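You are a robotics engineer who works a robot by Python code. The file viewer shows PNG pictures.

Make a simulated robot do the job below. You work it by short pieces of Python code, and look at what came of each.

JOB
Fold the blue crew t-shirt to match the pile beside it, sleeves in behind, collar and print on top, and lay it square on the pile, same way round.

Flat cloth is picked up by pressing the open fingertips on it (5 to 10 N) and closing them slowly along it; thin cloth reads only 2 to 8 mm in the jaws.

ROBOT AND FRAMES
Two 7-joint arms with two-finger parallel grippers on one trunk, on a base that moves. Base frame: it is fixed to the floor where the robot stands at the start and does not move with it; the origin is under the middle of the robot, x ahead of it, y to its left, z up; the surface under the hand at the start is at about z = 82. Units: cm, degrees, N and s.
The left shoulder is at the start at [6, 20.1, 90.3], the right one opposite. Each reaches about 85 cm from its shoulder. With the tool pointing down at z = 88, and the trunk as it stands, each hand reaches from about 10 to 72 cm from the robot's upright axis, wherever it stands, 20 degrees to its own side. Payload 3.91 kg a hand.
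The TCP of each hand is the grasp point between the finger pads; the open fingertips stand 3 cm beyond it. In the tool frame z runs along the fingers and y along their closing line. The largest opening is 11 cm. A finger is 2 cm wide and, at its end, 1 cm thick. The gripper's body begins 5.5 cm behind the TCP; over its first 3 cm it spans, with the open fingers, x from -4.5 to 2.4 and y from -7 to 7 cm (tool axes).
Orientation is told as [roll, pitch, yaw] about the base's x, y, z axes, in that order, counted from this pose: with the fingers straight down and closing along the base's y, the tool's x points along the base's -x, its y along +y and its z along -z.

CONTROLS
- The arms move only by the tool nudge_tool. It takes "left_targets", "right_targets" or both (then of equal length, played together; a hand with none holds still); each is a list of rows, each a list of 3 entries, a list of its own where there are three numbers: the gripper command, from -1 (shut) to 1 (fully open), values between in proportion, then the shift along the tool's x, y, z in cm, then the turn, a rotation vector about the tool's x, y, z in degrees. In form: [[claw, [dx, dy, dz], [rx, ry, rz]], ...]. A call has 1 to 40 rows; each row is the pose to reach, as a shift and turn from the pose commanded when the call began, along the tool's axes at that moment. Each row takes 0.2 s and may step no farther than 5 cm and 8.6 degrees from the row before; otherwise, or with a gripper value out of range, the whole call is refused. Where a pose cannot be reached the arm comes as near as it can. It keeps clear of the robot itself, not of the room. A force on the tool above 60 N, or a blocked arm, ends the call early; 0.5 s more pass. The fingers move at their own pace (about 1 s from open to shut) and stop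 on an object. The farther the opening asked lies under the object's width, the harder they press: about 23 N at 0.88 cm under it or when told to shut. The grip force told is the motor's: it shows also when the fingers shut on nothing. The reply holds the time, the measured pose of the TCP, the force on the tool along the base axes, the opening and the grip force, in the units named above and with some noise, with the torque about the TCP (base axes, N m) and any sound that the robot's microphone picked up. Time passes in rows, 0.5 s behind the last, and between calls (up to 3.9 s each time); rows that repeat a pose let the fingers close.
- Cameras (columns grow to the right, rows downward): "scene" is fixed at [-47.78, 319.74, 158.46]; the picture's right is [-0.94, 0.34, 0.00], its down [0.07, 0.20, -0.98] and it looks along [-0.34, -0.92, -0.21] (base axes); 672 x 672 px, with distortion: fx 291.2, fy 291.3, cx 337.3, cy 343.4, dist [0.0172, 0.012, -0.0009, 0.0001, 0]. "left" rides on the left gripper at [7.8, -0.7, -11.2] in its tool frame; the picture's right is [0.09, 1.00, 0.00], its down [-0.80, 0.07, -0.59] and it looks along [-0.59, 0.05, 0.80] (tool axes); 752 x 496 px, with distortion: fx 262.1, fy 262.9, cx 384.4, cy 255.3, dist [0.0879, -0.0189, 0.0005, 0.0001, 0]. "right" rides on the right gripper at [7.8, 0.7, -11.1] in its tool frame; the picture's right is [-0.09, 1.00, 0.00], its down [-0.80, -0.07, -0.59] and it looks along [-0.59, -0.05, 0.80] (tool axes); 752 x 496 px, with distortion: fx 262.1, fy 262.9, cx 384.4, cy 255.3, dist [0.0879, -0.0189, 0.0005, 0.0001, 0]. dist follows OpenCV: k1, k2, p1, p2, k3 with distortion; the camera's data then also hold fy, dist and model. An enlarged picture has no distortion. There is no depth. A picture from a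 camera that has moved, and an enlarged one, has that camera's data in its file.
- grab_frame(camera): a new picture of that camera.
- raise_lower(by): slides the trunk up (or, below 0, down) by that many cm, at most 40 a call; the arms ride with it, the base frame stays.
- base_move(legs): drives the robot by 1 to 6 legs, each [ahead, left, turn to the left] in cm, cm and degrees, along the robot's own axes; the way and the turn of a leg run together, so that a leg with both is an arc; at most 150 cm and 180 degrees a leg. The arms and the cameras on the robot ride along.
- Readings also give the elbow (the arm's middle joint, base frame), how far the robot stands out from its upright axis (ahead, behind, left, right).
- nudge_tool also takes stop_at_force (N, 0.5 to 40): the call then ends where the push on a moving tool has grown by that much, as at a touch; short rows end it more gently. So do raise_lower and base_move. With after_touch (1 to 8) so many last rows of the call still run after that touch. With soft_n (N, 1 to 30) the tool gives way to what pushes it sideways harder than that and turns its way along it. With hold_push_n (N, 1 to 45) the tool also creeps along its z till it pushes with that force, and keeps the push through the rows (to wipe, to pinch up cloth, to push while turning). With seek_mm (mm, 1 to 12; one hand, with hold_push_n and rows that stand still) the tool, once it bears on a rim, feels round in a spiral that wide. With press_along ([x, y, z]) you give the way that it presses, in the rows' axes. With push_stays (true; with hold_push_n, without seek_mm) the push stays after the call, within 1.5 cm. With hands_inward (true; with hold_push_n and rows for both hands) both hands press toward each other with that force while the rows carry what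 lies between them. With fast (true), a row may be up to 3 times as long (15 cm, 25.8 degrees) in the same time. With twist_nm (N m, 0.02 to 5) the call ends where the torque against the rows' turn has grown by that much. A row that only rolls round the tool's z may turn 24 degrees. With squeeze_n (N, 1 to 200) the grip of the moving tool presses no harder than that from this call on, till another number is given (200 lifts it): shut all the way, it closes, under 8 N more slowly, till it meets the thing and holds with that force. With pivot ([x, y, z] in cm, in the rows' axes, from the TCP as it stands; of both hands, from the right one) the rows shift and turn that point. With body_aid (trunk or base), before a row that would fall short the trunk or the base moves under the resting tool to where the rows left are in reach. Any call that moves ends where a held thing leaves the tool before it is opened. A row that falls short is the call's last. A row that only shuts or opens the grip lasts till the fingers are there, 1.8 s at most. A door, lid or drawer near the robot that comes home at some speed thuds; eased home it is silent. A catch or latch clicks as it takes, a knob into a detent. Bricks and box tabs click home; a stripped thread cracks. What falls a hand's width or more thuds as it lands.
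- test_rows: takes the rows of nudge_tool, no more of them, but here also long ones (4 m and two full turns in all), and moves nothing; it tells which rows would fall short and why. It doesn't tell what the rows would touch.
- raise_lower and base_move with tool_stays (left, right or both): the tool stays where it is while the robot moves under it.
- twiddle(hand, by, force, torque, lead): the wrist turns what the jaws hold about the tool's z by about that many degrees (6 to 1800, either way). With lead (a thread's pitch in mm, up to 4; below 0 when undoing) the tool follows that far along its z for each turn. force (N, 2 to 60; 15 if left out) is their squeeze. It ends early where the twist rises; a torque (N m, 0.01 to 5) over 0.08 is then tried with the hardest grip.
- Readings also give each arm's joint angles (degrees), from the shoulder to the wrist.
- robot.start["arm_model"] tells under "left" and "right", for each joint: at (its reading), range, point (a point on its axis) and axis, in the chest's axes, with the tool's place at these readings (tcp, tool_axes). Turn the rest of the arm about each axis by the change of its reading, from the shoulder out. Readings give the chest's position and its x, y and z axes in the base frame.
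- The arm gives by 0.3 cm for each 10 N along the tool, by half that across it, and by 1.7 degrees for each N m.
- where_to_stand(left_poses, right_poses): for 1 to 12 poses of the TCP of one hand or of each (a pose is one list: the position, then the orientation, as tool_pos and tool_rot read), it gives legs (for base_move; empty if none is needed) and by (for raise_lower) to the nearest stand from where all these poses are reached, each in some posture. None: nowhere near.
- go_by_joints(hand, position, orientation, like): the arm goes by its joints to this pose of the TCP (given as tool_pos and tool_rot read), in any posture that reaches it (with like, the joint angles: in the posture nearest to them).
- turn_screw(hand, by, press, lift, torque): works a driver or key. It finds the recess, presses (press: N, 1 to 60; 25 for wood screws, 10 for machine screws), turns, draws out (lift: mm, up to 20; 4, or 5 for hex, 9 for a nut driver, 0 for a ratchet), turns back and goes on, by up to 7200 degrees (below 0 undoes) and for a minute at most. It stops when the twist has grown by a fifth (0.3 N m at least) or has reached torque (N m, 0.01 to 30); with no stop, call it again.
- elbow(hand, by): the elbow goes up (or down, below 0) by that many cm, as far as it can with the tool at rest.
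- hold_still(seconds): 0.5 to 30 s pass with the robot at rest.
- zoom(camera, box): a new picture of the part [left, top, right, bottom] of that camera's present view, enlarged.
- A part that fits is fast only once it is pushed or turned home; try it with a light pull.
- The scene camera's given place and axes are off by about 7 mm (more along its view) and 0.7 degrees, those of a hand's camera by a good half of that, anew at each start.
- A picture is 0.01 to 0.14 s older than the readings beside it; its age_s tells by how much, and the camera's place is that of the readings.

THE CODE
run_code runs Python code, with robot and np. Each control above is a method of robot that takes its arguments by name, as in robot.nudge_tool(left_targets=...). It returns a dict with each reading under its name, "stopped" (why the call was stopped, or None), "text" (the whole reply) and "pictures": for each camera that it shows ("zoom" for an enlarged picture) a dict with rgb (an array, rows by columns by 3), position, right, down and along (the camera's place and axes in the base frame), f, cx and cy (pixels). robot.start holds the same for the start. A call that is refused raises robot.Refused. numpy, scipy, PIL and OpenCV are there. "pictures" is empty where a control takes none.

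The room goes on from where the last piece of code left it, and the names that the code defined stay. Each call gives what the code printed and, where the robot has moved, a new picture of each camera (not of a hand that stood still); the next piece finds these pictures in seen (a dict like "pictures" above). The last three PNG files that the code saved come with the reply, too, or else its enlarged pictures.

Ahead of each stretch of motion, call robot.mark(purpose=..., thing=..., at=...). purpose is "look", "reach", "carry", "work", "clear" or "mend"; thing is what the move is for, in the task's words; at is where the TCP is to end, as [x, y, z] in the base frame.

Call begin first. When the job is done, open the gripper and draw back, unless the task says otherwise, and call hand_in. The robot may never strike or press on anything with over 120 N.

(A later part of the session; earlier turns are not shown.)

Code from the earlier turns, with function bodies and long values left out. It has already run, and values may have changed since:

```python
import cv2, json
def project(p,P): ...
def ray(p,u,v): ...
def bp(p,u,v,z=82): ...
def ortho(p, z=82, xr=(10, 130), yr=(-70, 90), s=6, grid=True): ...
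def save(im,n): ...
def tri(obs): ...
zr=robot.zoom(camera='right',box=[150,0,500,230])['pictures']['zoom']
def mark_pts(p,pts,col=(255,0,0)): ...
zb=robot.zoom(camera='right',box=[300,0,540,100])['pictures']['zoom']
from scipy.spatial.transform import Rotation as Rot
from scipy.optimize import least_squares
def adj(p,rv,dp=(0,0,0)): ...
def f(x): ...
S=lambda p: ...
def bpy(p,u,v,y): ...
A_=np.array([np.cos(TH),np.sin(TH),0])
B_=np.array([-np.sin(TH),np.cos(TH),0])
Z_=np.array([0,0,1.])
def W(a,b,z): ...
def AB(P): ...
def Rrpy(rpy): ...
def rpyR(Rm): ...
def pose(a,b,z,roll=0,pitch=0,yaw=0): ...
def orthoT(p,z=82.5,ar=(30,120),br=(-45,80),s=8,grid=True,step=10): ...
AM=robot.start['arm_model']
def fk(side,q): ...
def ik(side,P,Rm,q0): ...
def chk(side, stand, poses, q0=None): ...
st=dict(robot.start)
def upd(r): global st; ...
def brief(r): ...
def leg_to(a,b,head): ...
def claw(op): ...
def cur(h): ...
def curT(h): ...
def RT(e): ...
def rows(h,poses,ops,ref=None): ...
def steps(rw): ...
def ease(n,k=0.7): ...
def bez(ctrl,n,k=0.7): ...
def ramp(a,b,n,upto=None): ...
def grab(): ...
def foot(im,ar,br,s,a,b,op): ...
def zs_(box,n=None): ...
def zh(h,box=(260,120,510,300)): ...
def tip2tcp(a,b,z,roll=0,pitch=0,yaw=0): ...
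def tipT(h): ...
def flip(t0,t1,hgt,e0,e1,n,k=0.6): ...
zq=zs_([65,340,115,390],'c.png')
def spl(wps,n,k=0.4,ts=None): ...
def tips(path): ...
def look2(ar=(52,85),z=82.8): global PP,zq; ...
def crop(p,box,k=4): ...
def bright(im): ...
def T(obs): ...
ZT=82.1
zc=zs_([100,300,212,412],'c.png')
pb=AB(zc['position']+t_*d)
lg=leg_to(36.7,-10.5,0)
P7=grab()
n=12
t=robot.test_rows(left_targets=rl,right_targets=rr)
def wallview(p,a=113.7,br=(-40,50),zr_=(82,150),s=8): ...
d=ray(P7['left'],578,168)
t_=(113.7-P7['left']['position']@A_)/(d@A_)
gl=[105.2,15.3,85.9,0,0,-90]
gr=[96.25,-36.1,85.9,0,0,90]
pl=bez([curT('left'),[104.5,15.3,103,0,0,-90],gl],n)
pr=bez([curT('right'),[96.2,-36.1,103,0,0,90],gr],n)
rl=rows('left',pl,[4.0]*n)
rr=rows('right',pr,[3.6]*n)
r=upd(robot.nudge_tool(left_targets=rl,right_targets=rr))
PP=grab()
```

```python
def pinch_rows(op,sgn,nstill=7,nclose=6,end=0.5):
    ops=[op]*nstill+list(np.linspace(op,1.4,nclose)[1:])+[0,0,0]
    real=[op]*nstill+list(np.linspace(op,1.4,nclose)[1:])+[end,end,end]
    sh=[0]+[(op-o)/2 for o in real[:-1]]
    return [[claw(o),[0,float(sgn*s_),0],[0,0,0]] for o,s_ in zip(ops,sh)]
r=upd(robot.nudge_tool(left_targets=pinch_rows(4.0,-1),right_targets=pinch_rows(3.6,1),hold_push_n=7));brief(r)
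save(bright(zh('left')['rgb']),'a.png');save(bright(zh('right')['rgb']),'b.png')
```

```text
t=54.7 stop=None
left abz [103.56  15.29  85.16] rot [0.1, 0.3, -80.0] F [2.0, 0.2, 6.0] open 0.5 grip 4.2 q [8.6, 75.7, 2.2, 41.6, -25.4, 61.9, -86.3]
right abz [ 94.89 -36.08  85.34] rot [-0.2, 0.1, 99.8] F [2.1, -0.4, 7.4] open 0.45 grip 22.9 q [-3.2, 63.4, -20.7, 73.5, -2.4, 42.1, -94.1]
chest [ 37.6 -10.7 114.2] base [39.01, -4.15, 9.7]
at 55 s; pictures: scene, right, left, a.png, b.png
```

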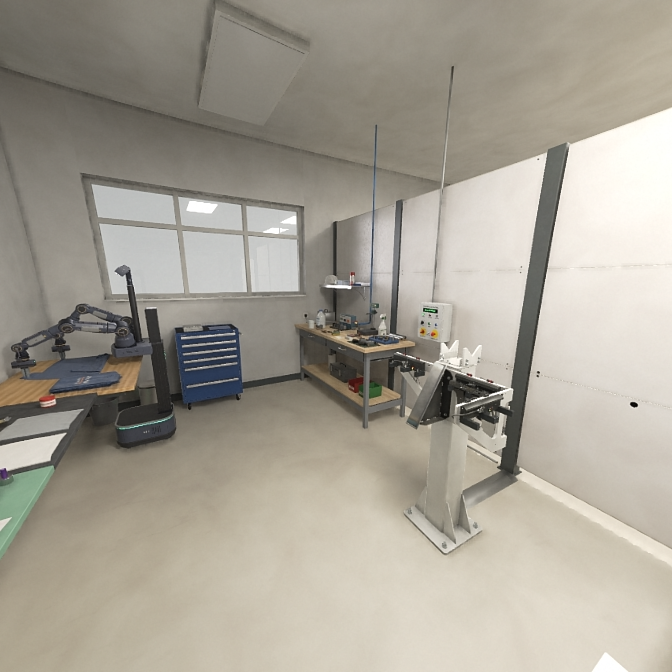

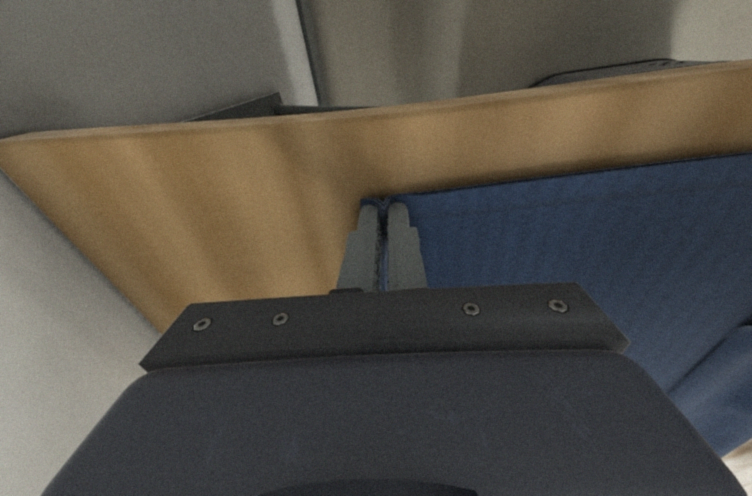

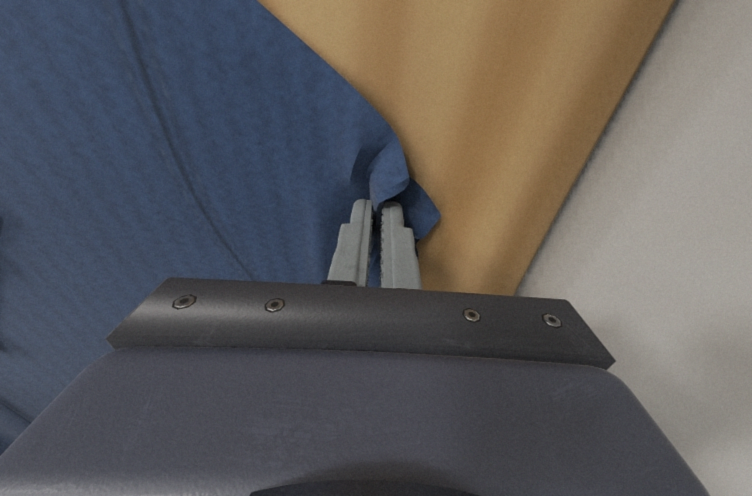

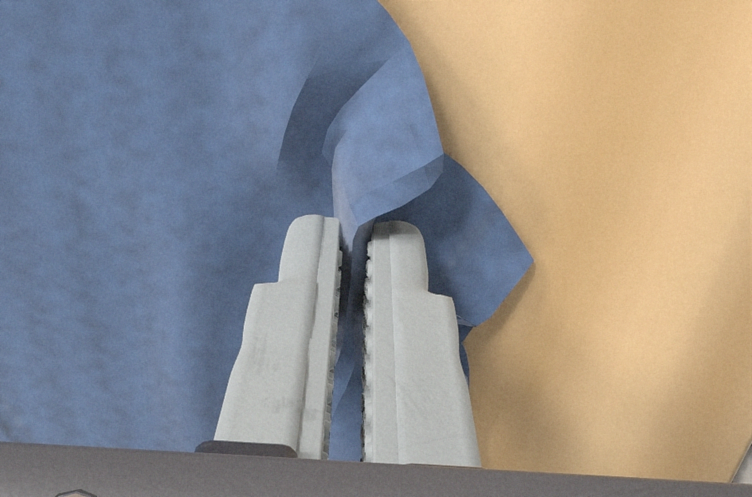

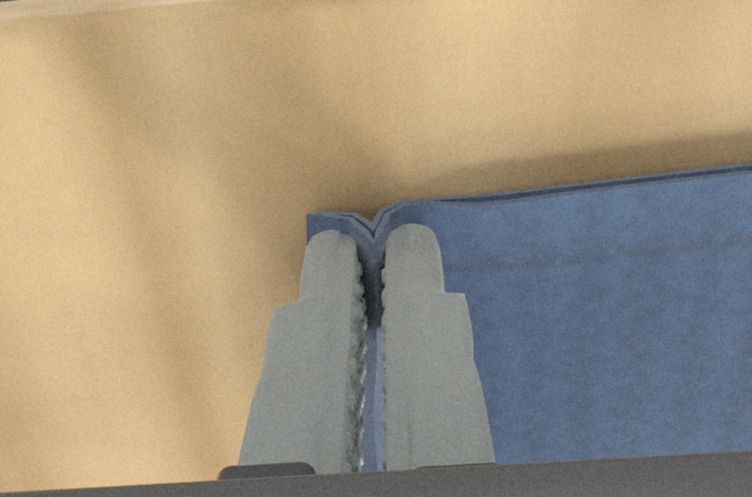

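```python
n=19
tl=tipT('left');tr=tipT('right');print(tl,tr)
pl=flip(tl,[73.2,15.0,ZT+2.6],11.5,curT('left')[3:],[0,0,-90],n)
pr=flip(tr,[83.8,-36.3,ZT+2.0],4.3,curT('right')[3:],[-12,0,90],n)
rl=rows('left',pl,[0]*n);rr=rows('right',pr,[0]*n);print(steps(rl),steps(rr))
t=robot.test_rows(left_targets=rl,right_targets=rr);print(t['text'])
def look3(ar=(55,100),z=82.8,br=(-45,35)):
    global PP,zq
    PP=grab()
    zq=zs_([15,325,127,437])
    save(np.vstack([orthoT(PP['right'],z,ar,br,11,step=5),orthoT(PP['left'],z,ar,br,11,step=5),orthoT(zq,z,ar,br,11,step=5)]),'a.png')
if 'every row' in t['text']:
    robot.mark(purpose='work',thing='fold the far side and sleeve of the blue crew t-shirt in',at=list(map(float,W(*pl[-1][:3]))))
    r=upd(robot.nudge_tool(left_targets=rl,right_targets=rr));brief(r)
    look3(); zs_([45,335,115,405],'c.png')
```

```text
[103.56352588  15.30528254  82.16004569] [ 94.8959004  -36.09016804  82.34002285]
(np.float64(3.27), np.float64(0.0)) (np.float64(1.25), np.float64(0.8))
every row is in reach
t=58.9 stop=None
left abz [73.08 14.99 87.38] rot [-0.3, -0.2, -80.1] F [0.2, -0.1, 0.4] open 0.5 grip 4.6 q [3.0, 40.7, -13.0, 123.6, -42.7, 16.3, -61.5]
right abz [ 82.98 -36.37  86.77] rot [-11.7, 0.1, 100.2] F [0.2, 0.4, 0.1] open 0.43 grip 23.0 q [-6.1, 48.0, -23.2, 112.0, -7.1, 7.4, -93.0]
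chest [ 37.6 -10.7 114.2] base [39.01, -4.15, 9.7]
at 59 s; pictures: scene, right, left, a.png, c.png
```

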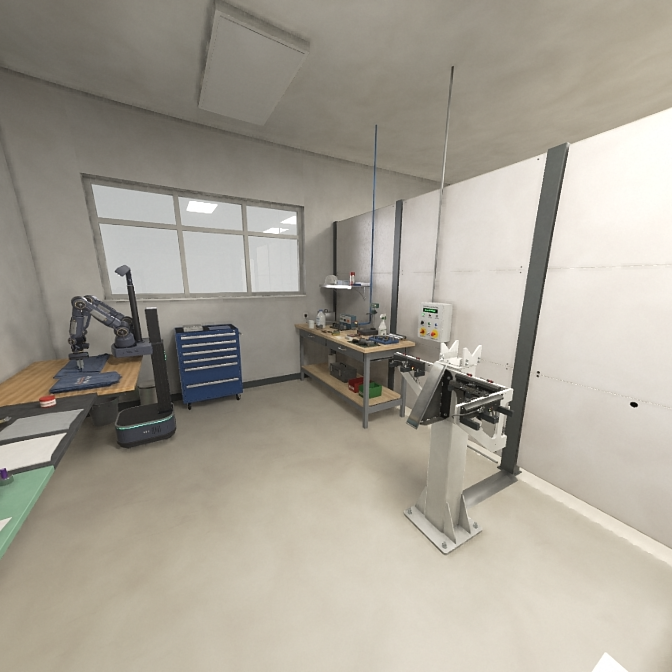

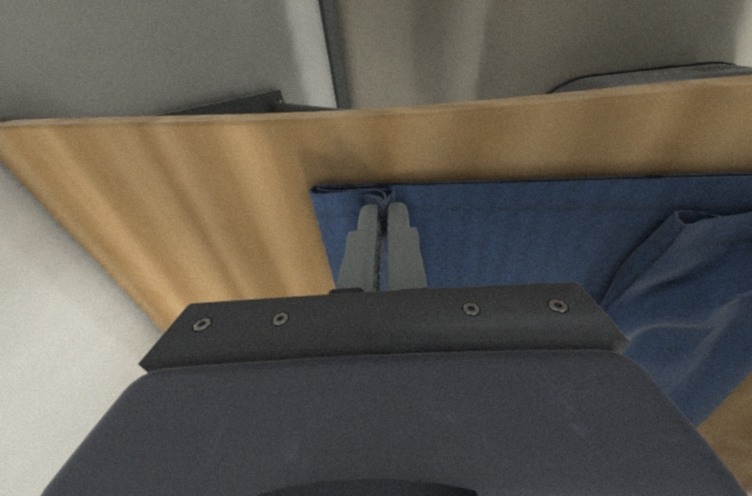

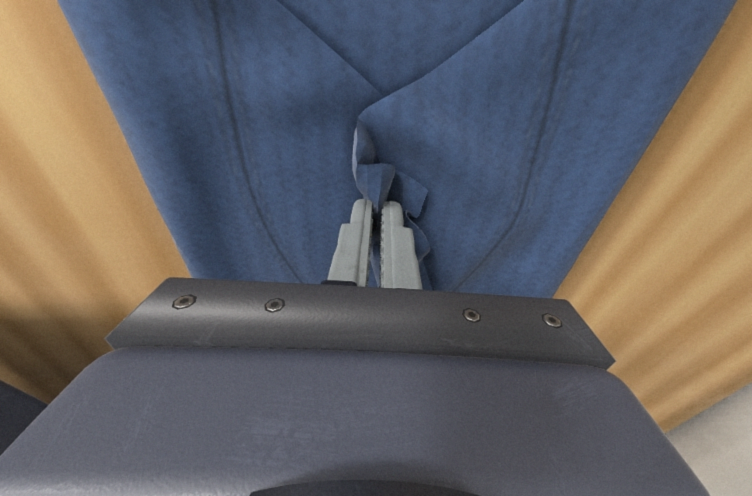

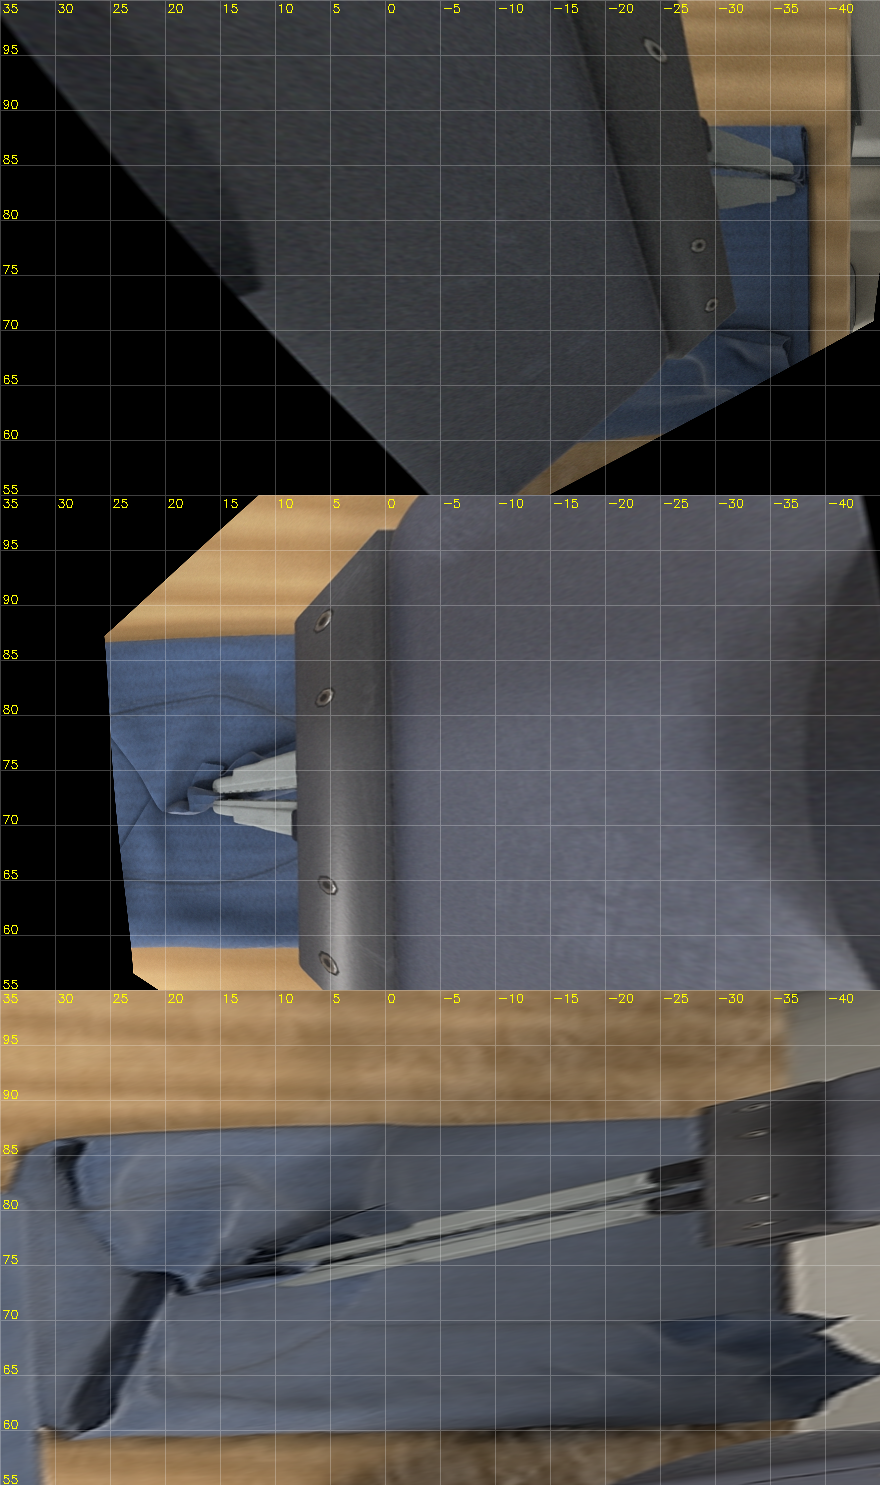

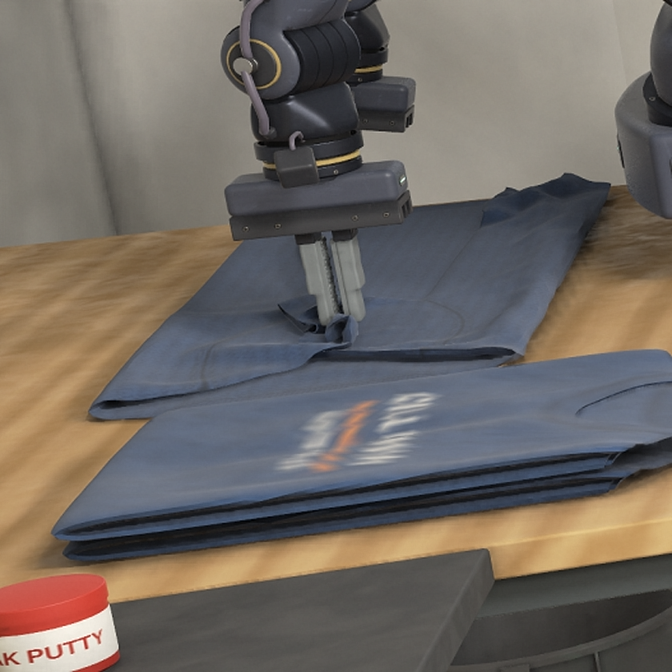

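```python
wl=[[72.5,15,ZT+2.2,0,0,-90],[72.0,15,ZT+1.8,0,0,-90]]+[[72.0,15,ZT+1.8,0,0,-90]]*3+[[71.7,15,ZT+2.6,0,0,-90],[71.7,15,ZT+4.3,0,0,-90],[73,15,ZT+6.3,0,0,-90],[75,15,ZT+7.6,0,0,-90],[76,15,ZT+8,0,0,-90]]
wr=[[83.3,-36.3,ZT+1.6,-12,0,90],[83.0,-36.3,ZT+1.4,-12,0,90]]+[[83.0,-36.3,ZT+1.4,-12,0,90]]*3+[[82.5,-36.3,ZT+2.1,-10,0,90],[82.0,-36.3,ZT+3.8,-7,0,90],[82.2,-36.3,ZT+6,-4,0,90],[83,-36.3,ZT+7.5,-1,0,90],[83.5,-36.3,ZT+8,0,0,90]]
ops=[0,0]+[3.5]*8
rl=rows('left',tips(wl),ops);rr=rows('right',tips(wr),ops);print(steps(rl),steps(rr))
robot.mark(purpose='clear',thing='far side of the blue crew t-shirt',at=list(map(float,W(*tips(wl)[-1][:3]))))
r=upd(robot.nudge_tool(left_targets=rl,right_targets=rr));brief(r)
look3(); zs_([55,345,110,400],'c.png')
save(np.vstack([bright(zh('left',(230,100,530,290))['rgb']),bright(zh('right',(250,100,550,290))['rgb'])]),'b.png')
```

```text
(np.float64(2.39), np.float64(0.4)) (np.float64(2.24), np.float64(3.0))
t=62.3 stop=None
left abz [75.91 15.04 93.14] rot [0.1, -0.1, -80.0] F [0.1, -0.2, 0.0] open 3.5 grip 0.0 q [5.4, 31.8, -5.0, 119.5, -35.8, 30.1, -68.2]
right abz [ 83.5  -36.28  93.06] rot [-0.2, -0.5, 100.1] F [0.2, 0.2, -0.1] open 3.54 grip 0.0 q [-11.3, 42.1, -25.9, 103.5, -4.1, 34.3, -94.8]
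chest [ 37.6 -10.7 114.3] base [39.01, -4.15, 9.7]
at 62 s; pictures: scene, right, left, a.png, c.png, b.png
```

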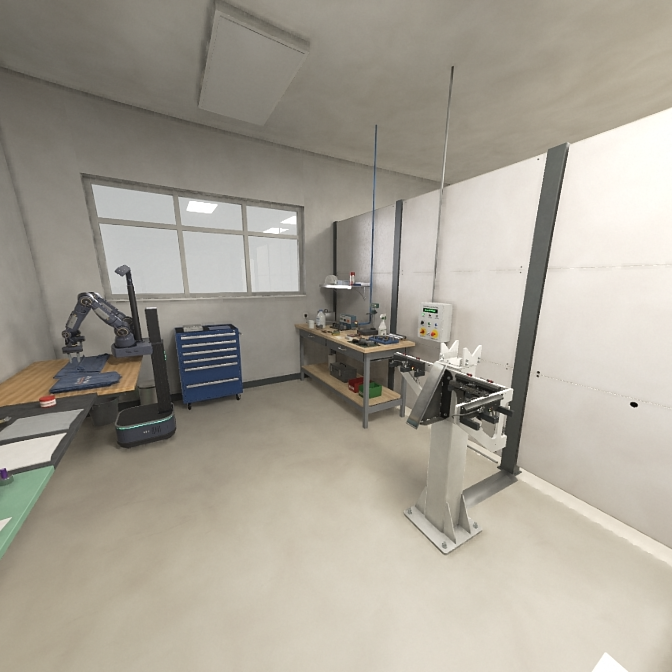

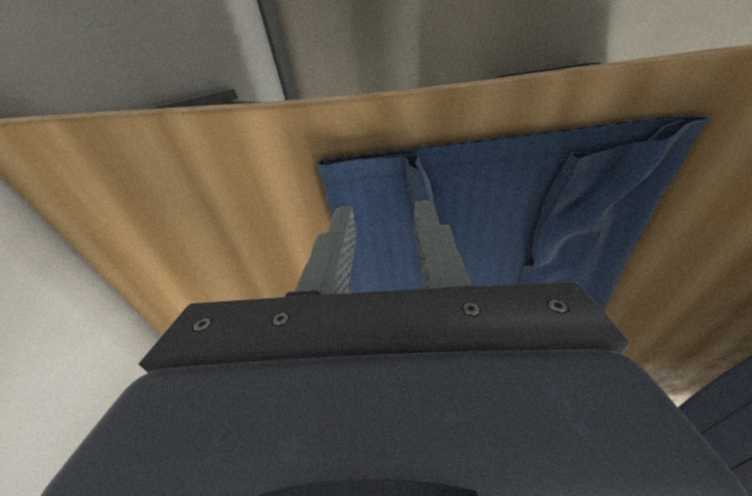

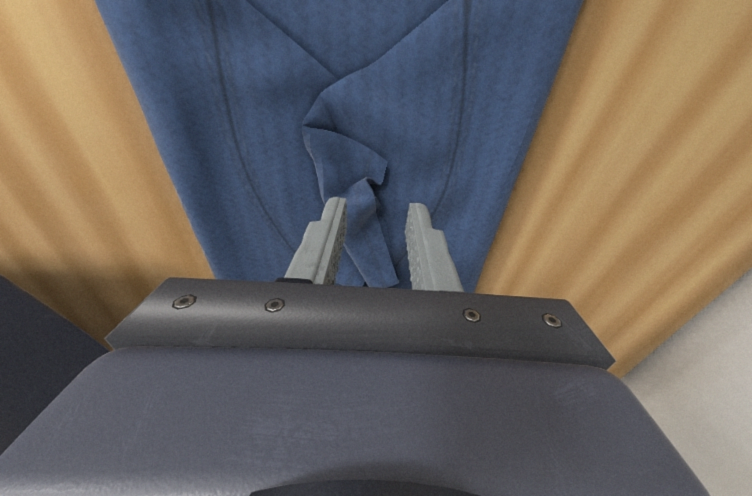

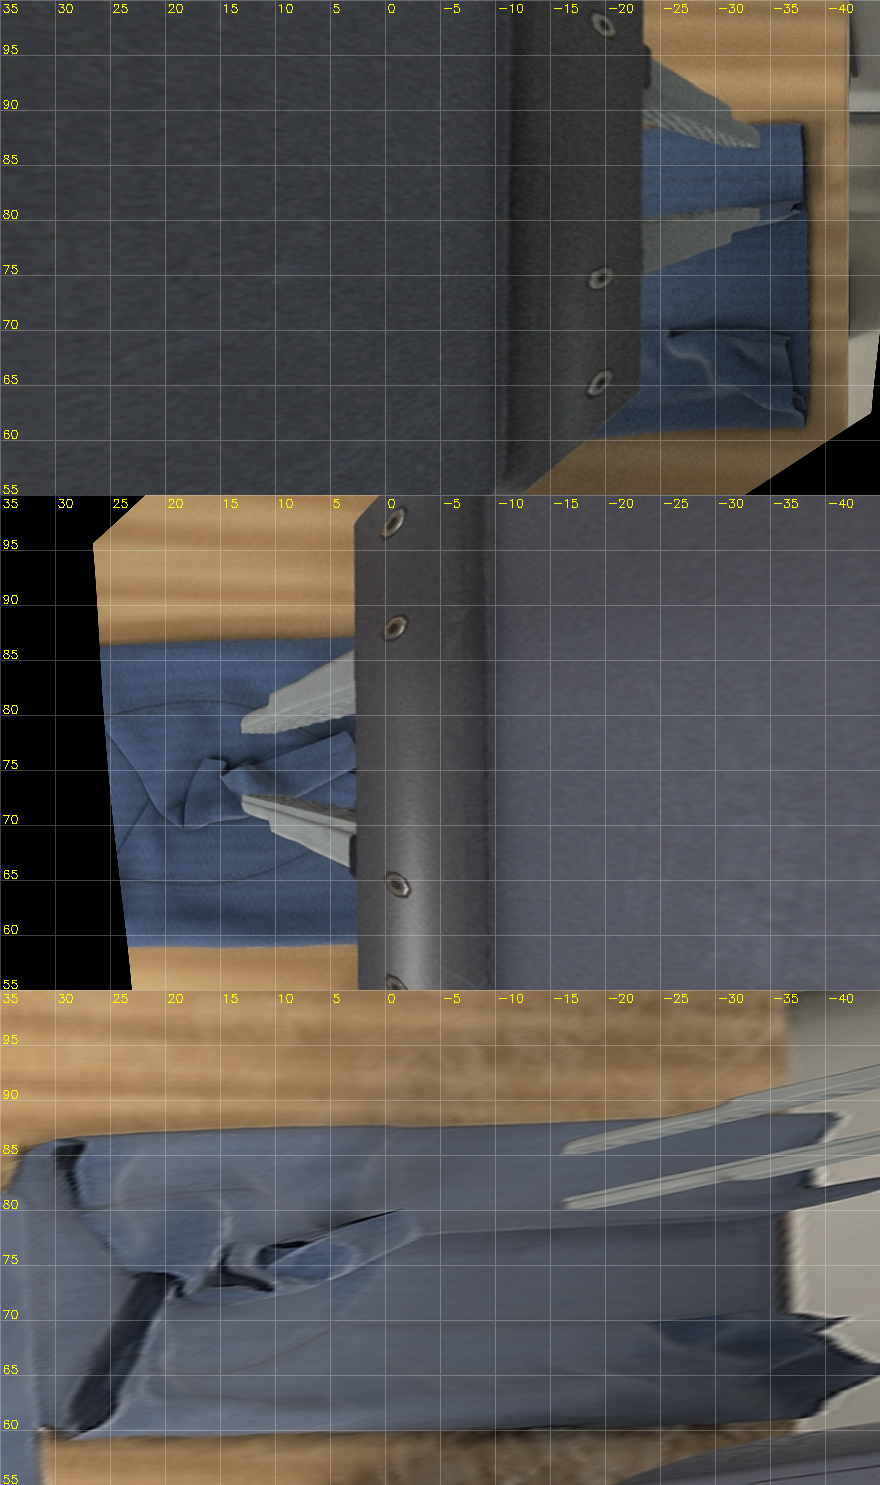

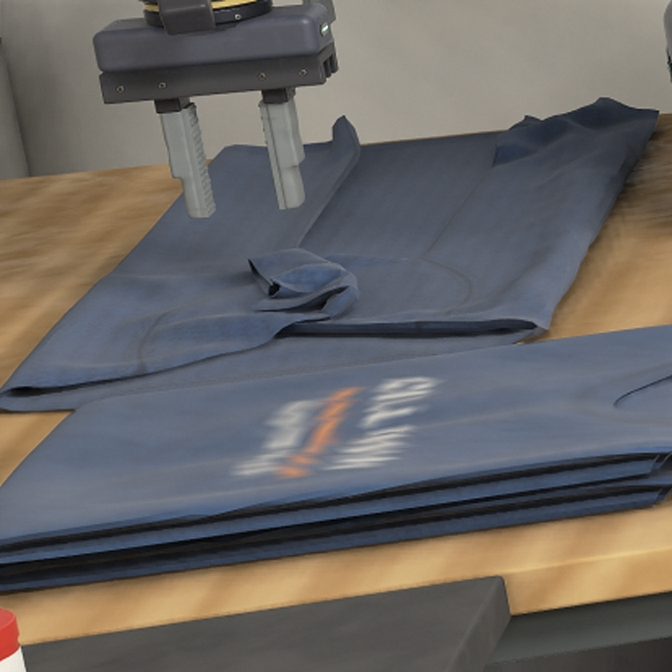

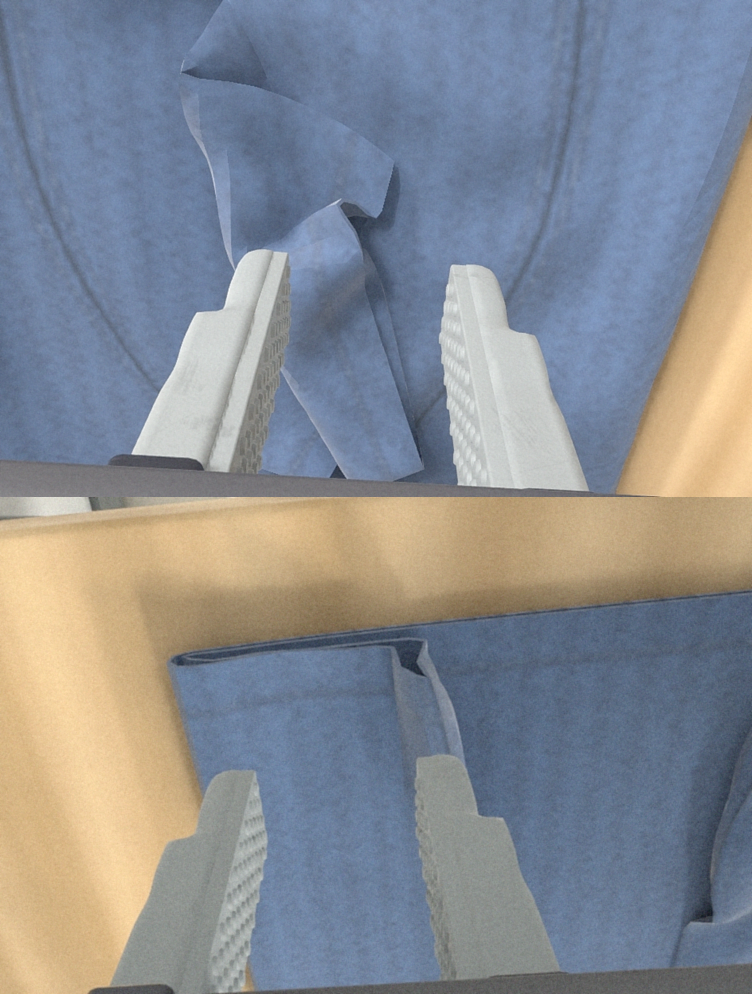

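```python
n=6
gl=tip2tcp(77.3,13.3,ZT+1.4,-4,0,-90);gr=tip2tcp(84.4,-36.0,ZT+1.0,4,0,90)
cl=curT('left');cr=curT('right')
pl=bez([cl,[77.8,13.3,91,-3,0,-90],gl],n);pr=bez([cr,[84.3,-36,90,3,0,90],gr],n)
rl=rows('left',pl,[0.3]*n);rr=rows('right',pr,[0.3]*n);print(steps(rl),steps(rr))
robot.mark(purpose='work',thing='smooth the far sleeve and hem corner of the blue crew t-shirt flat',at=list(map(float,W(72,13.3,86))))
r=upd(robot.nudge_tool(left_targets=rl,right_targets=rr));brief(r)
def spread(opend,sgn,nstill=6,ns=12):
    oo=np.linspace(1.3,opend,ns)
    ops=[0.3]*nstill+list(oo)+[opend]; sh=[0]*(nstill+1)+[(o-0.3)/2 for o in oo]
    return [[claw(o),[0,float(sgn*s_),0],[0,0,0]] for o,s_ in zip(ops,sh)]
r=upd(robot.nudge_tool(left_targets=spread(11,-1),right_targets=spread(7.5,1),hold_push_n=4));brief(r)
zs_([55,345,110,400],'c.png')
```

```text
(np.float64(1.63), np.float64(1.0)) (np.float64(1.58), np.float64(1.0))
t=64.0 stop=None
left abz [77.54 13.32 86.54] rot [-3.7, -0.2, -80.0] F [0.1, 0.0, 0.2] open 0.2 grip 0.0 q [4.9, 46.0, -6.2, 112.4, -36.5, 27.0, -65.1]
right abz [ 84.62 -36.02  86.03] rot [4.2, 0.1, 100.2] F [0.1, 0.0, 0.0] open 0.28 grip 0.1 q [-6.4, 54.4, -23.1, 96.0, -3.4, 33.4, -94.3]
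chest [ 37.6 -10.7 114.3] base [39.01, -4.15, 9.7]
t=68.6 stop=None
left abz [72.27 13.31 85.99] rot [-3.6, 0.0, -80.2] F [1.8, 0.3, 3.1] open 11.0 grip 0.7 q [0.9, 44.6, -12.7, 122.7, -41.0, 17.5, -60.0]
right abz [ 81.08 -36.04  85.85] rot [3.8, 0.1, 99.8] F [1.3, -0.1, 3.0] open 7.56 grip 0.7 q [-6.9, 51.9, -23.7, 104.1, -4.4, 27.4, -93.6]
chest [ 37.6 -10.7 114.2] base [39.01, -4.15, 9.7]
at 69 s; pictures: scene, right, left, c.png
```

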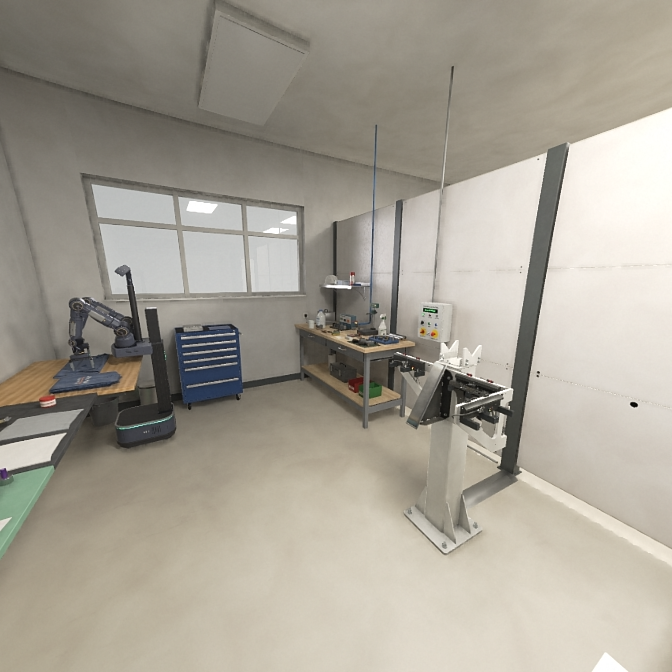

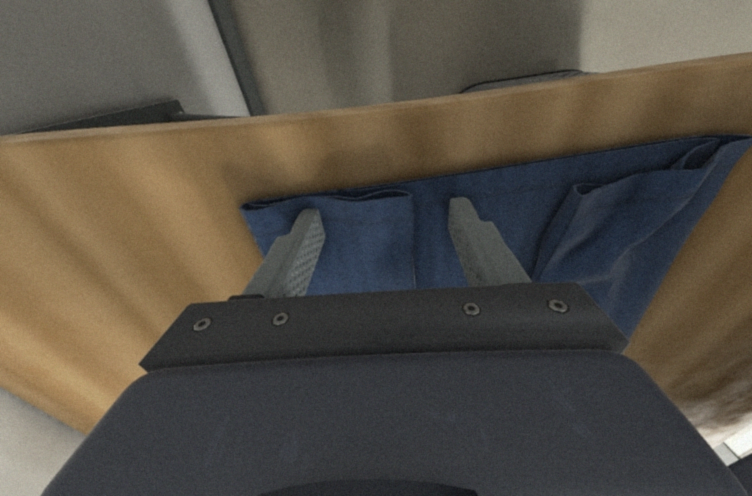

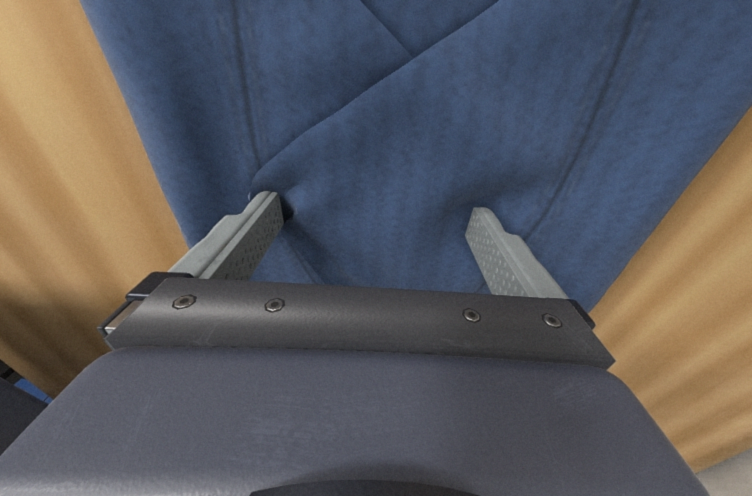

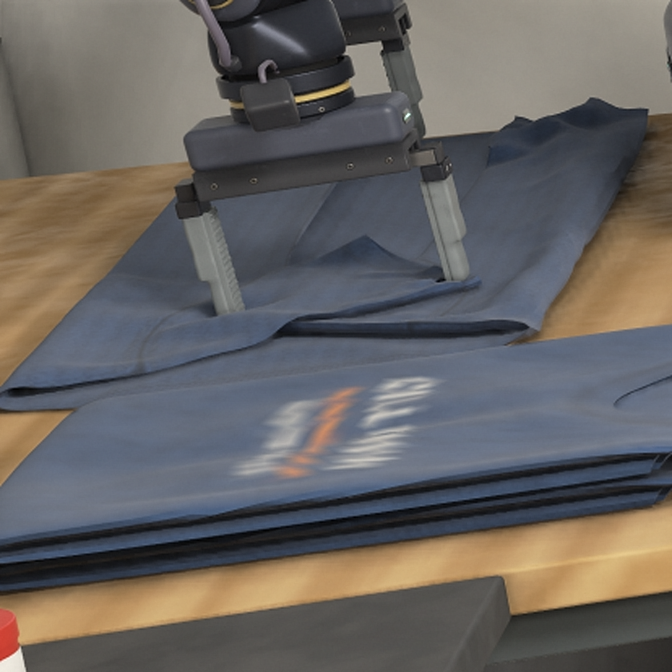

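```python
print('pedal',AB(bp(zr,310,235,2)),'bin top',AB(bp(zr,228,330,42)),AB(bp(zr,135,295,42)))
print('base corners',[AB(bp(zb,u,v,25)).round(1) for u,v in[(130,0),(245,96),(520,66),(610,2)]], [bp(zb,u,v,25).round(1) for u,v in[(130,0),(245,96),(520,66),(610,2)]])
def segd(p1,p2,q1,q2):
    t=np.linspace(0,1,15)[:,None];return np.linalg.norm((p1+t*(p2-p1))[:,None]-(q1+t*(q2-q1))[None],axis=2).min()
def arm_caps(side,stand,p,q0):
    H=Rot.from_euler('z',stand[2],degrees=True).as_matrix();o=np.array([stand[0],stand[1],stand[3]])
    q,e=ik(side,H.T@(np.array(p[:3])-o),H.T@Rrpy(p[3:]),np.array(q0,float))
    t,Rm,pts=fk(side,q)
    cam=t+Rm@np.array([7.8,0,-11.2])
    return q,e,[(pts[1],pts[3],6),(pts[3],pts[5],5),(pts[5],t-7*Rm[:,2],5.5),(cam,cam,3)]
def both(stand,pl_,pr_,ql,qr):
    ql,el,cl=arm_caps('left',stand,pl_,ql);qr,er,cr=arm_caps('right',stand,pr_,qr)
    m=min((segd(a[0],a[1],b[0],b[1])-a[2]-b[2],i,j) for i,a in enumerate(cl) for j,b in enumerate(cr))
    print(stand,'err %.1f %.1f'%(el,er),'clear',np.round(m,1),ql.round(0),qr.round(0))
    return ql,qr
for sa in [(30,-20,0),(30,-24,0),(30,-20,15),(30,-24,15),(31,-22,25)]:
    ql=st['left_joint angles'];qr=st['right_joint angles']
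    for b_,z_ in[(-35,85.3),(-28,95),(-22,102)]:
        ql,qr=both((*sa,114.2),(63.5,b_,z_,0,0,0),(85.5,b_,z_,0,0,0),ql,qr)
    for b_,z_ in[(12,102),(25,86),(22,120)]:
        ql,qr=both((sa[0],sa[1]+34,sa[2],114.2),(62.5,b_,z_,0,0,0),(84,b_,z_,0,0,0),ql,qr)
    print()
```

```text
pedal [ 35.63018159 -54.12930995   2.        ] bin top [ 40.44934952 -57.87427005  42.        ] [ 33.01829555 -67.55838515  42.        ]
base corners [array([ 12.4, -23.5,  25. ]), array([ 21.2, -15.7,  25. ]), array([25.6,  8.8, 25. ]), array([23.4, 16.7, 25. ])] [array([ 16.3, -21. ,  25. ]), array([ 23.6, -11.7,  25. ]), array([23.7, 13.1, 25. ]), array([20.1, 20.5, 25. ])]
(30, -20, 0, 114.2) err 0.0 0.0 clear [-4.3  1.   0. ] [-60.  75. -17.  91.   9.  32.  45.] [-25.  71. -38.  78.  24.  42. -10.]
(30, -20, 0, 114.2) err 0.0 0.0 clear [-2.7  1.   0. ] [-60.  55. -21. 105.   6.  36.  41.] [-37.  65. -42.  76.  22.  54.  -0.]
(30, -20, 0, 114.2) err 0.0 0.0 clear [-1.1  1.   1. ] [-61.  40. -26. 112.   1.  44.  37.] [-44.  63. -43.  69.  21.  65.   8.]
(30, 14, 0, 114.2) err 0.0 0.0 clear [-0.7  1.   1. ] [-62.  39. -26. 114.   1.  43.  38.] [-46.  61. -44.  73.  21.  63.   8.]
(30, 14, 0, 114.2) err 0.0 0.0 clear [-1.2  1.   1. ] [-33.  55. -22. 127.  -8.   7.  26.] [-45.  88. -37.  54.  26.  56.  21.]
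(30, 14, 0, 114.2) err 0.0 0.0 clear [-2.  2.  1.] [-50.   9. -14. 106. -14.  78.  40.] [-49.  63. -44.  37.  20.  97.  23.]

(30, -24, 0, 114.2) err 0.0 0.0 clear [-4.2  1.   0. ] [-59.  72. -19.  99.  11.  27.  39.] [-28.  73. -38.  76.  24.  43.  -5.]
(30, -24, 0, 114.2) err 0.0 0.0 clear [-2.3  1.   0. ] [-59.  52. -24. 111.   7.  33.  35.] [-40.  67. -41.  73.  22.  55.   4.]
(30, -24, 0, 114.2) err 0.0 0.0 clear [-0.9  2.   1. ] [-60.  37. -30. 117.   1.  42.  32.] [-46.  66. -42.  65.  21.  67.  12.]
(30, 10, 0, 114.2) err 0.0 0.0 clear [-0.5  1.   1. ] [-61.  36. -31. 119.   1.  41.  33.] [-48.  64. -42.  69.  21.  65.  12.]
(30, 10, 0, 114.2) err 0.0 0.0 clear [0.2 1.  1. ] [-26.  53. -24. 129.  -9.   5.  20.] [-46.  92. -37.  45.  26.  61.  26.]
(30, 10, 0, 114.2) err 0.0 0.0 clear [-0.1  2.   1. ] [-43.   4. -12. 108. -16.  79.  36.] [-47.  69. -42.  24.  21. 103.  29.]

(30, -20, 15, 114.2) err 0.0 0.0 clear [-3.8  1.   0. ] [-67.  80. -11.  81.   3.  38.  45.] [-13.  62. -42.  91.  30.  35. -19.]
(30, -20, 15, 114.2) err 0.0 0.0 clear [-2.6  1.   0. ] [-64.  61. -13.  95.   1.  42.  41.] [-29.  56. -49.  91.  26.  47.  -6.]
(30, -20, 15, 114.2) err 0.0 0.0 clear [-0.9  1.   0. ] [-62.  47. -16. 102.  -2.  48.  36.] [-39.  54. -52.  85.  23.  58.   3.]
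(30, 14, 15, 114.2) err 0.0 0.0 clear [-0.6  1.   0. ] [-63.  46. -16. 104.  -2.  47.  37.] [-41.  52. -53.  88.  23.  57.   4.]
(30, 14, 15, 114.2) err 0.0 0.0 clear [-1.8  1.   0. ] [-41.  60. -17. 116.  -9.  15.  25.] [-38.  79. -42.  72.  32.  48.  15.]
(30, 14, 15, 114.2) err 0.0 0.0 clear [-3.1  2.   1. ] [-56.  21. -13.  96. -10.  77.  32.] [-49.  51. -55.  58.  19.  89.  20.]

(30, -24, 15, 114.2) err 0.0 0.0 clear [-3.3  1.   0. ] [-65.  77. -13.  88.   5.  33.  40.] [-18.  64. -42.  90.  31.  35. -13.]
(30, -24, 15, 114.2) err 0.0 0.0 clear [-1.8  1.   0. ] [-63.  58. -16. 101.   2.  39.  35.] [-33.  59. -48.  88.  27.  49.  -1.]
(30, -24, 15, 114.2) err 0.0 0.0 clear [-0.2  1.   0. ] [-61.  44. -19. 106.  -1.  46.  31.] [-41.  57. -51.  81.  24.  60.   8.]
(30, 10, 15, 114.2) err 0.0 0.0 clear [0.2 1.  0. ] [-62.  43. -19. 108.  -1.  45.  32.] [-43.  56. -52.  84.  24.  59.   8.]
(30, 10, 15, 114.2) err 0.0 0.0 clear [-0.7  1.   0. ] [-36.  58. -19. 118.  -9.  14.  19.] [-40.  82. -43.  65.  32.  52.  20.]
(30, 10, 15, 114.2) err 0.0 0.0 clear [-1.6  2.   1. ] [-53.  17. -14.  99. -12.  77.  27.] [-48.  55. -53.  51.  21.  92.  24.]

(31, -22, 25, 114.2) err 0.0 0.0 clear [-4.1  1.   0. ] [-71.  81.  -8.  80.   1.  38.  43.] [ -7.  57. -44. 100.  35.  29. -24.]
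(31, -22, 25, 114.2) err 0.0 0.0 clear [-2.8  1.   0. ] [-68.  62. -10.  93.  -1.  42.  37.] [-26.  51. -54. 100.  29.  43.  -9.]
(31, -22, 25, 114.2) err 0.0 0.0 clear [-1.  1.  0.] [-64.  49. -12.  99.  -3.  49.  32.] [-38.  49. -59.  94.  25.  55.   2.]
(31, 12, 25, 114.2) err 0.0 0.0 clear [-0.7  1.   0. ] [-65.  48. -12. 101.  -3.  48.  33.] [-40.  48. -60.  97.  25.  53.   2.]
(31, 12, 25, 114.2) err 0.0 0.0 clear [-0.9  1.   0. ] [-45.  63. -14. 112. -10.  19.  22.] [-35.  74. -45.  82.  37.  43.  12.]
(31, 12, 25, 114.2) err 0.0 0.0 clear [-2.9  2.   1. ] [-58.  25. -11.  93.  -9.  78.  26.] [-50.  46. -63.  68.  20.  86.  20.]
at 69 s; pictures: none, as the robot has not moved
```

```python
def ik3(side,P,Rm,q0,j3):
    rg=np.array(AM[side]['range']);idx=[0,1,3,4,5,6]
    def full(x): q=np.zeros(7);q[idx]=x;q[2]=j3;return q
    def f(x):
        p,r,_=fk(side,full(x)); return np.r_[p-P,30*Rot.from_matrix(r@Rm.T).as_rotvec()]
    s=least_squares(f,np.clip(np.array(q0)[idx],rg[idx,0]+3,rg[idx,1]-3),bounds=(rg[idx,0]+2,rg[idx,1]-2),max_nfev=60)
    return full(s.x),np.linalg.norm(s.fun)
def caps(side,q):
    t,Rm,pts=fk(side,q);cam=t+Rm@np.array([7.8,0,-11.2])
    return [(pts[1],pts[3],6),(pts[3],pts[5],5),(pts[5],t-7*Rm[:,2],5.5),(cam,cam,3)]
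def scan(stand,pl_,pr_,js=(-40,-20,0,20,40)):
    H=Rot.from_euler('z',stand[2],degrees=True).as_matrix();o=np.array([stand[0],stand[1],114.2]);sol={}
    for side,p in(('left',pl_),('right',pr_)):
        sol[side]=[ik3(side,H.T@(np.array(p[:3])-o),H.T@Rrpy(p[3:]),[0,60,0,90,0,40,0],j) for j in js]
    print(stand,pl_[:3],pr_[:3],'err',[round(s[1],1) for s in sol['left']],[round(s[1],1) for s in sol['right']])
    print(' elbowL',[fk('left',s[0])[2][3].round(0).tolist() for s in sol['left']]);print(' elbowR',[fk('right',s[0])[2][3].round(0).tolist() for s in sol['right']])
    print(np.array([[min(segd(a[0],a[1],b[0],b[1])-a[2]-b[2] for a in caps('left',l[0]) for b in caps('right',r_[0])) for r_ in sol['right']] for l in sol['left']]).round(0))
scan((30,-24,0),(63.5,-35,85.3,0,0,0),(85.5,-35,85.3,0,0,0))
scan((30,-24,0),(63.5,-22,102,0,0,0),(85.5,-22,102,0,0,0))
scan((30,10,0),(62.5,25,86,0,0,0),(84,25,86,0,0,0))
scan((33,-14,0),(85.5,-35,85.3,0,0,0),(63.5,-35,85.3,0,0,0))
scan((33,-14,0),(85.5,-22,102,0,0,0),(63.5,-22,102,0,0,0))
```

```text
(30, -24, 0) (63.5, -35, 85.3) (85.5, -35, 85.3) err [np.float64(0.0), np.float64(0.0), np.float64(0.0), np.float64(0.0), np.float64(0.0)] [np.float64(0.0), np.float64(0.0), np.float64(0.0), np.float64(0.0), np.float64(0.0)]
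 elbowL [[15.0, -8.0, 16.0], [22.0, -2.0, 19.0], [29.0, 4.0, 19.0], [34.0, 10.0, 15.0], [38.0, 15.0, 8.0]]
 elbowR [[34.0, -8.0, 14.0], [36.0, -15.0, 15.0], [37.0, -22.0, 14.0], [37.0, -27.0, 11.0], [37.0, -32.0, 6.0]]
[[-7. -3.  1.  3.  5.]
 [-5.  0.  4.  6.  6.]
 [-2.  3.  6.  6.  6.]
 [ 1.  5.  6.  6.  6.]
 [ 3.  6.  6.  6.  6.]]
(30, -24, 0) (63.5, -22, 102) (85.5, -22, 102) err [np.float64(0.0), np.float64(0.0), np.float64(0.0), np.float64(0.0), np.float64(0.0)] [np.float64(0.0), np.float64(0.0), np.float64(0.0), np.float64(0.0), np.float64(0.0)]
 elbowL [[14.0, 10.0, 31.0], [18.0, 16.0, 31.0], [21.0, 20.0, 30.0], [24.0, 24.0, 28.0], [27.0, 28.0, 25.0]]
 elbowR [[28.0, -5.0, 21.0], [30.0, -10.0, 21.0], [32.0, -14.0, 21.0], [34.0, -19.0, 18.0], [36.0, -22.0, 14.0]]
[[-1.  2.  4.  6.  6.]
 [-1.  2.  4.  6.  6.]
 [-1.  2.  4.  6.  6.]
 [-1.  2.  4.  6.  6.]
 [-1.  2.  4.  6.  6.]]
(30, 10, 0) (62.5, 25, 86) (84, 25, 86) err [np.float64(0.0), np.float64(0.0), np.float64(0.0), np.float64(0.0), np.float64(0.0)] [np.float64(0.0), np.float64(0.0), np.float64(0.0), np.float64(0.0), np.float64(0.0)]
 elbowL [[28.0, 8.0, 22.0], [30.0, 18.0, 23.0], [31.0, 26.0, 22.0], [32.0, 33.0, 18.0], [31.0, 40.0, 11.0]]
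 elbowR [[29.0, 3.0, 7.0], [32.0, -0.0, 8.0], [34.0, -4.0, 8.0], [37.0, -7.0, 6.0], [38.0, -10.0, 2.0]]
[[-3.  0.  4.  5.  5.]
 [ 0.  3.  5.  5.  5.]
 [ 2.  4.  5.  5.  5.]
 [ 2.  5.  5.  5.  5.]
 [ 2.  5.  5.  5.  5.]]
(33, -14, 0) (85.5, -35, 85.3) (63.5, -35, 85.3) err [np.float64(0.0), np.float64(0.0), np.float64(0.0), np.float64(0.0), np.float64(0.0)] [np.float64(0.0), np.float64(0.0), np.float64(0.0), np.float64(0.0), np.float64(0.0)]
 elbowL [[28.0, -5.0, 3.0], [31.0, -3.0, 4.0], [33.0, -0.0, 4.0], [34.0, 2.0, 2.0], [35.0, 4.0, 0.0]]
 elbowR [[31.0, -14.0, 22.0], [31.0, -24.0, 23.0], [30.0, -32.0, 21.0], [28.0, -39.0, 17.0], [26.0, -45.0, 11.0]]
[[1. 3. 4. 4. 4.]
 [3. 5. 5. 5. 5.]
 [5. 6. 6. 6. 6.]
 [6. 6. 6. 6. 6.]
 [6. 6. 6. 6. 6.]]
(33, -14, 0) (85.5, -22, 102) (63.5, -22, 102) err [np.float64(0.0), np.float64(0.0), np.float64(0.0), np.float64(0.0), np.float64(0.0)] [np.float64(0.0), np.float64(0.0), np.float64(0.0), np.float64(0.0), np.float64(0.0)]
 elbowL [[25.0, 2.0, 20.0], [28.0, 6.0, 21.0], [31.0, 11.0, 21.0], [34.0, 15.0, 18.0], [36.0, 18.0, 15.0]]
 elbowR [[13.0, -16.0, 33.0], [15.0, -21.0, 32.0], [18.0, -24.0, 31.0], [20.0, -28.0, 30.0], [22.0, -31.0, 27.0]]
[[0. 0. 0. 0. 0.]
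 [3. 3. 3. 3. 3.]
 [5. 5. 5. 5. 5.]
 [6. 6. 6. 6. 6.]
 [6. 6. 6. 6. 6.]]
at 69 s; pictures: none, as the robot has not moved
```

```python
n=13
cl=curT('left');cr=curT('right')
pl=bez([cl,[cl[0],cl[1],99,-2,0,-75],[71,6,104,0,0,0]],n,k=0.2);pr=bez([cr,[cr[0],cr[1],98,2,0,75],[89,-29,103,0,0,0]],n,k=0.2)
rl=rows('left',pl,[11,11]+[5]*(n-2));rr=rows('right',pr,[7.5,7.5]+[5]*(n-2));print(steps(rl),steps(rr))
t=robot.test_rows(left_targets=rl,right_targets=rr);print(t['text'])
if 'every row' in t['text']:
    robot.mark(purpose='reach',thing='hem corners of the blue crew t-shirt',at=list(map(float,W(63.5,-35,85.4))))
    r=upd(robot.nudge_tool(left_targets=rl,right_targets=rr));brief(r)
    P8=grab()
    r=upd(robot.base_move(legs=[leg_to(29.6,-23,0)]));brief(r)
    look3(ar=(52,95))
    save(np.vstack([orthoT(P8['left'],82.6,(52,95),(-45,40),11,step=5),orthoT(P8['right'],82.6,(52,95),(-45,40),11,step=5)]),'b.png')
```

```text
(np.float64(2.16), np.float64(8.6)) (np.float64(2.17), np.float64(8.4))
every row is in reach
t=71.8 stop=None
left abz [ 71.07   6.   103.97] rot [0.1, 0.3, 10.4] F [0.3, 0.1, 0.0] open 4.97 grip 0.2 q [-31.4, 15.7, -19.8, 125.8, -20.3, 45.8, 27.6]
right abz [ 88.95 -28.91 102.8 ] rot [0.0, 0.4, 10.0] F [0.2, -0.3, -0.1] open 5.04 grip 0.0 q [-37.7, 48.3, -50.1, 88.7, 17.9, 56.8, -10.8]
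chest [ 37.5 -10.7 114.2] base [39.01, -4.15, 9.7]
t=73.5 stop=None
left abz [ 63.    -5.96 103.97] rot [0.1, 0.2, 10.6] F [0.6, -0.4, -0.1] open 4.97 grip 0.2 q [-31.4, 15.7, -19.8, 125.9, -20.3, 45.7, 27.5]
right abz [ 81.18 -40.8  102.85] rot [0.1, 0.3, 10.6] F [0.1, -0.1, -0.1] open 5.04 grip 0.1 q [-37.6, 48.2, -50.0, 88.7, 17.9, 56.9, -11.1]
chest [ 29.6 -22.9 114.2] base [32.93, -17.25, 10.8]
at 73 s; pictures: scene, right, left, a.png, b.png
```

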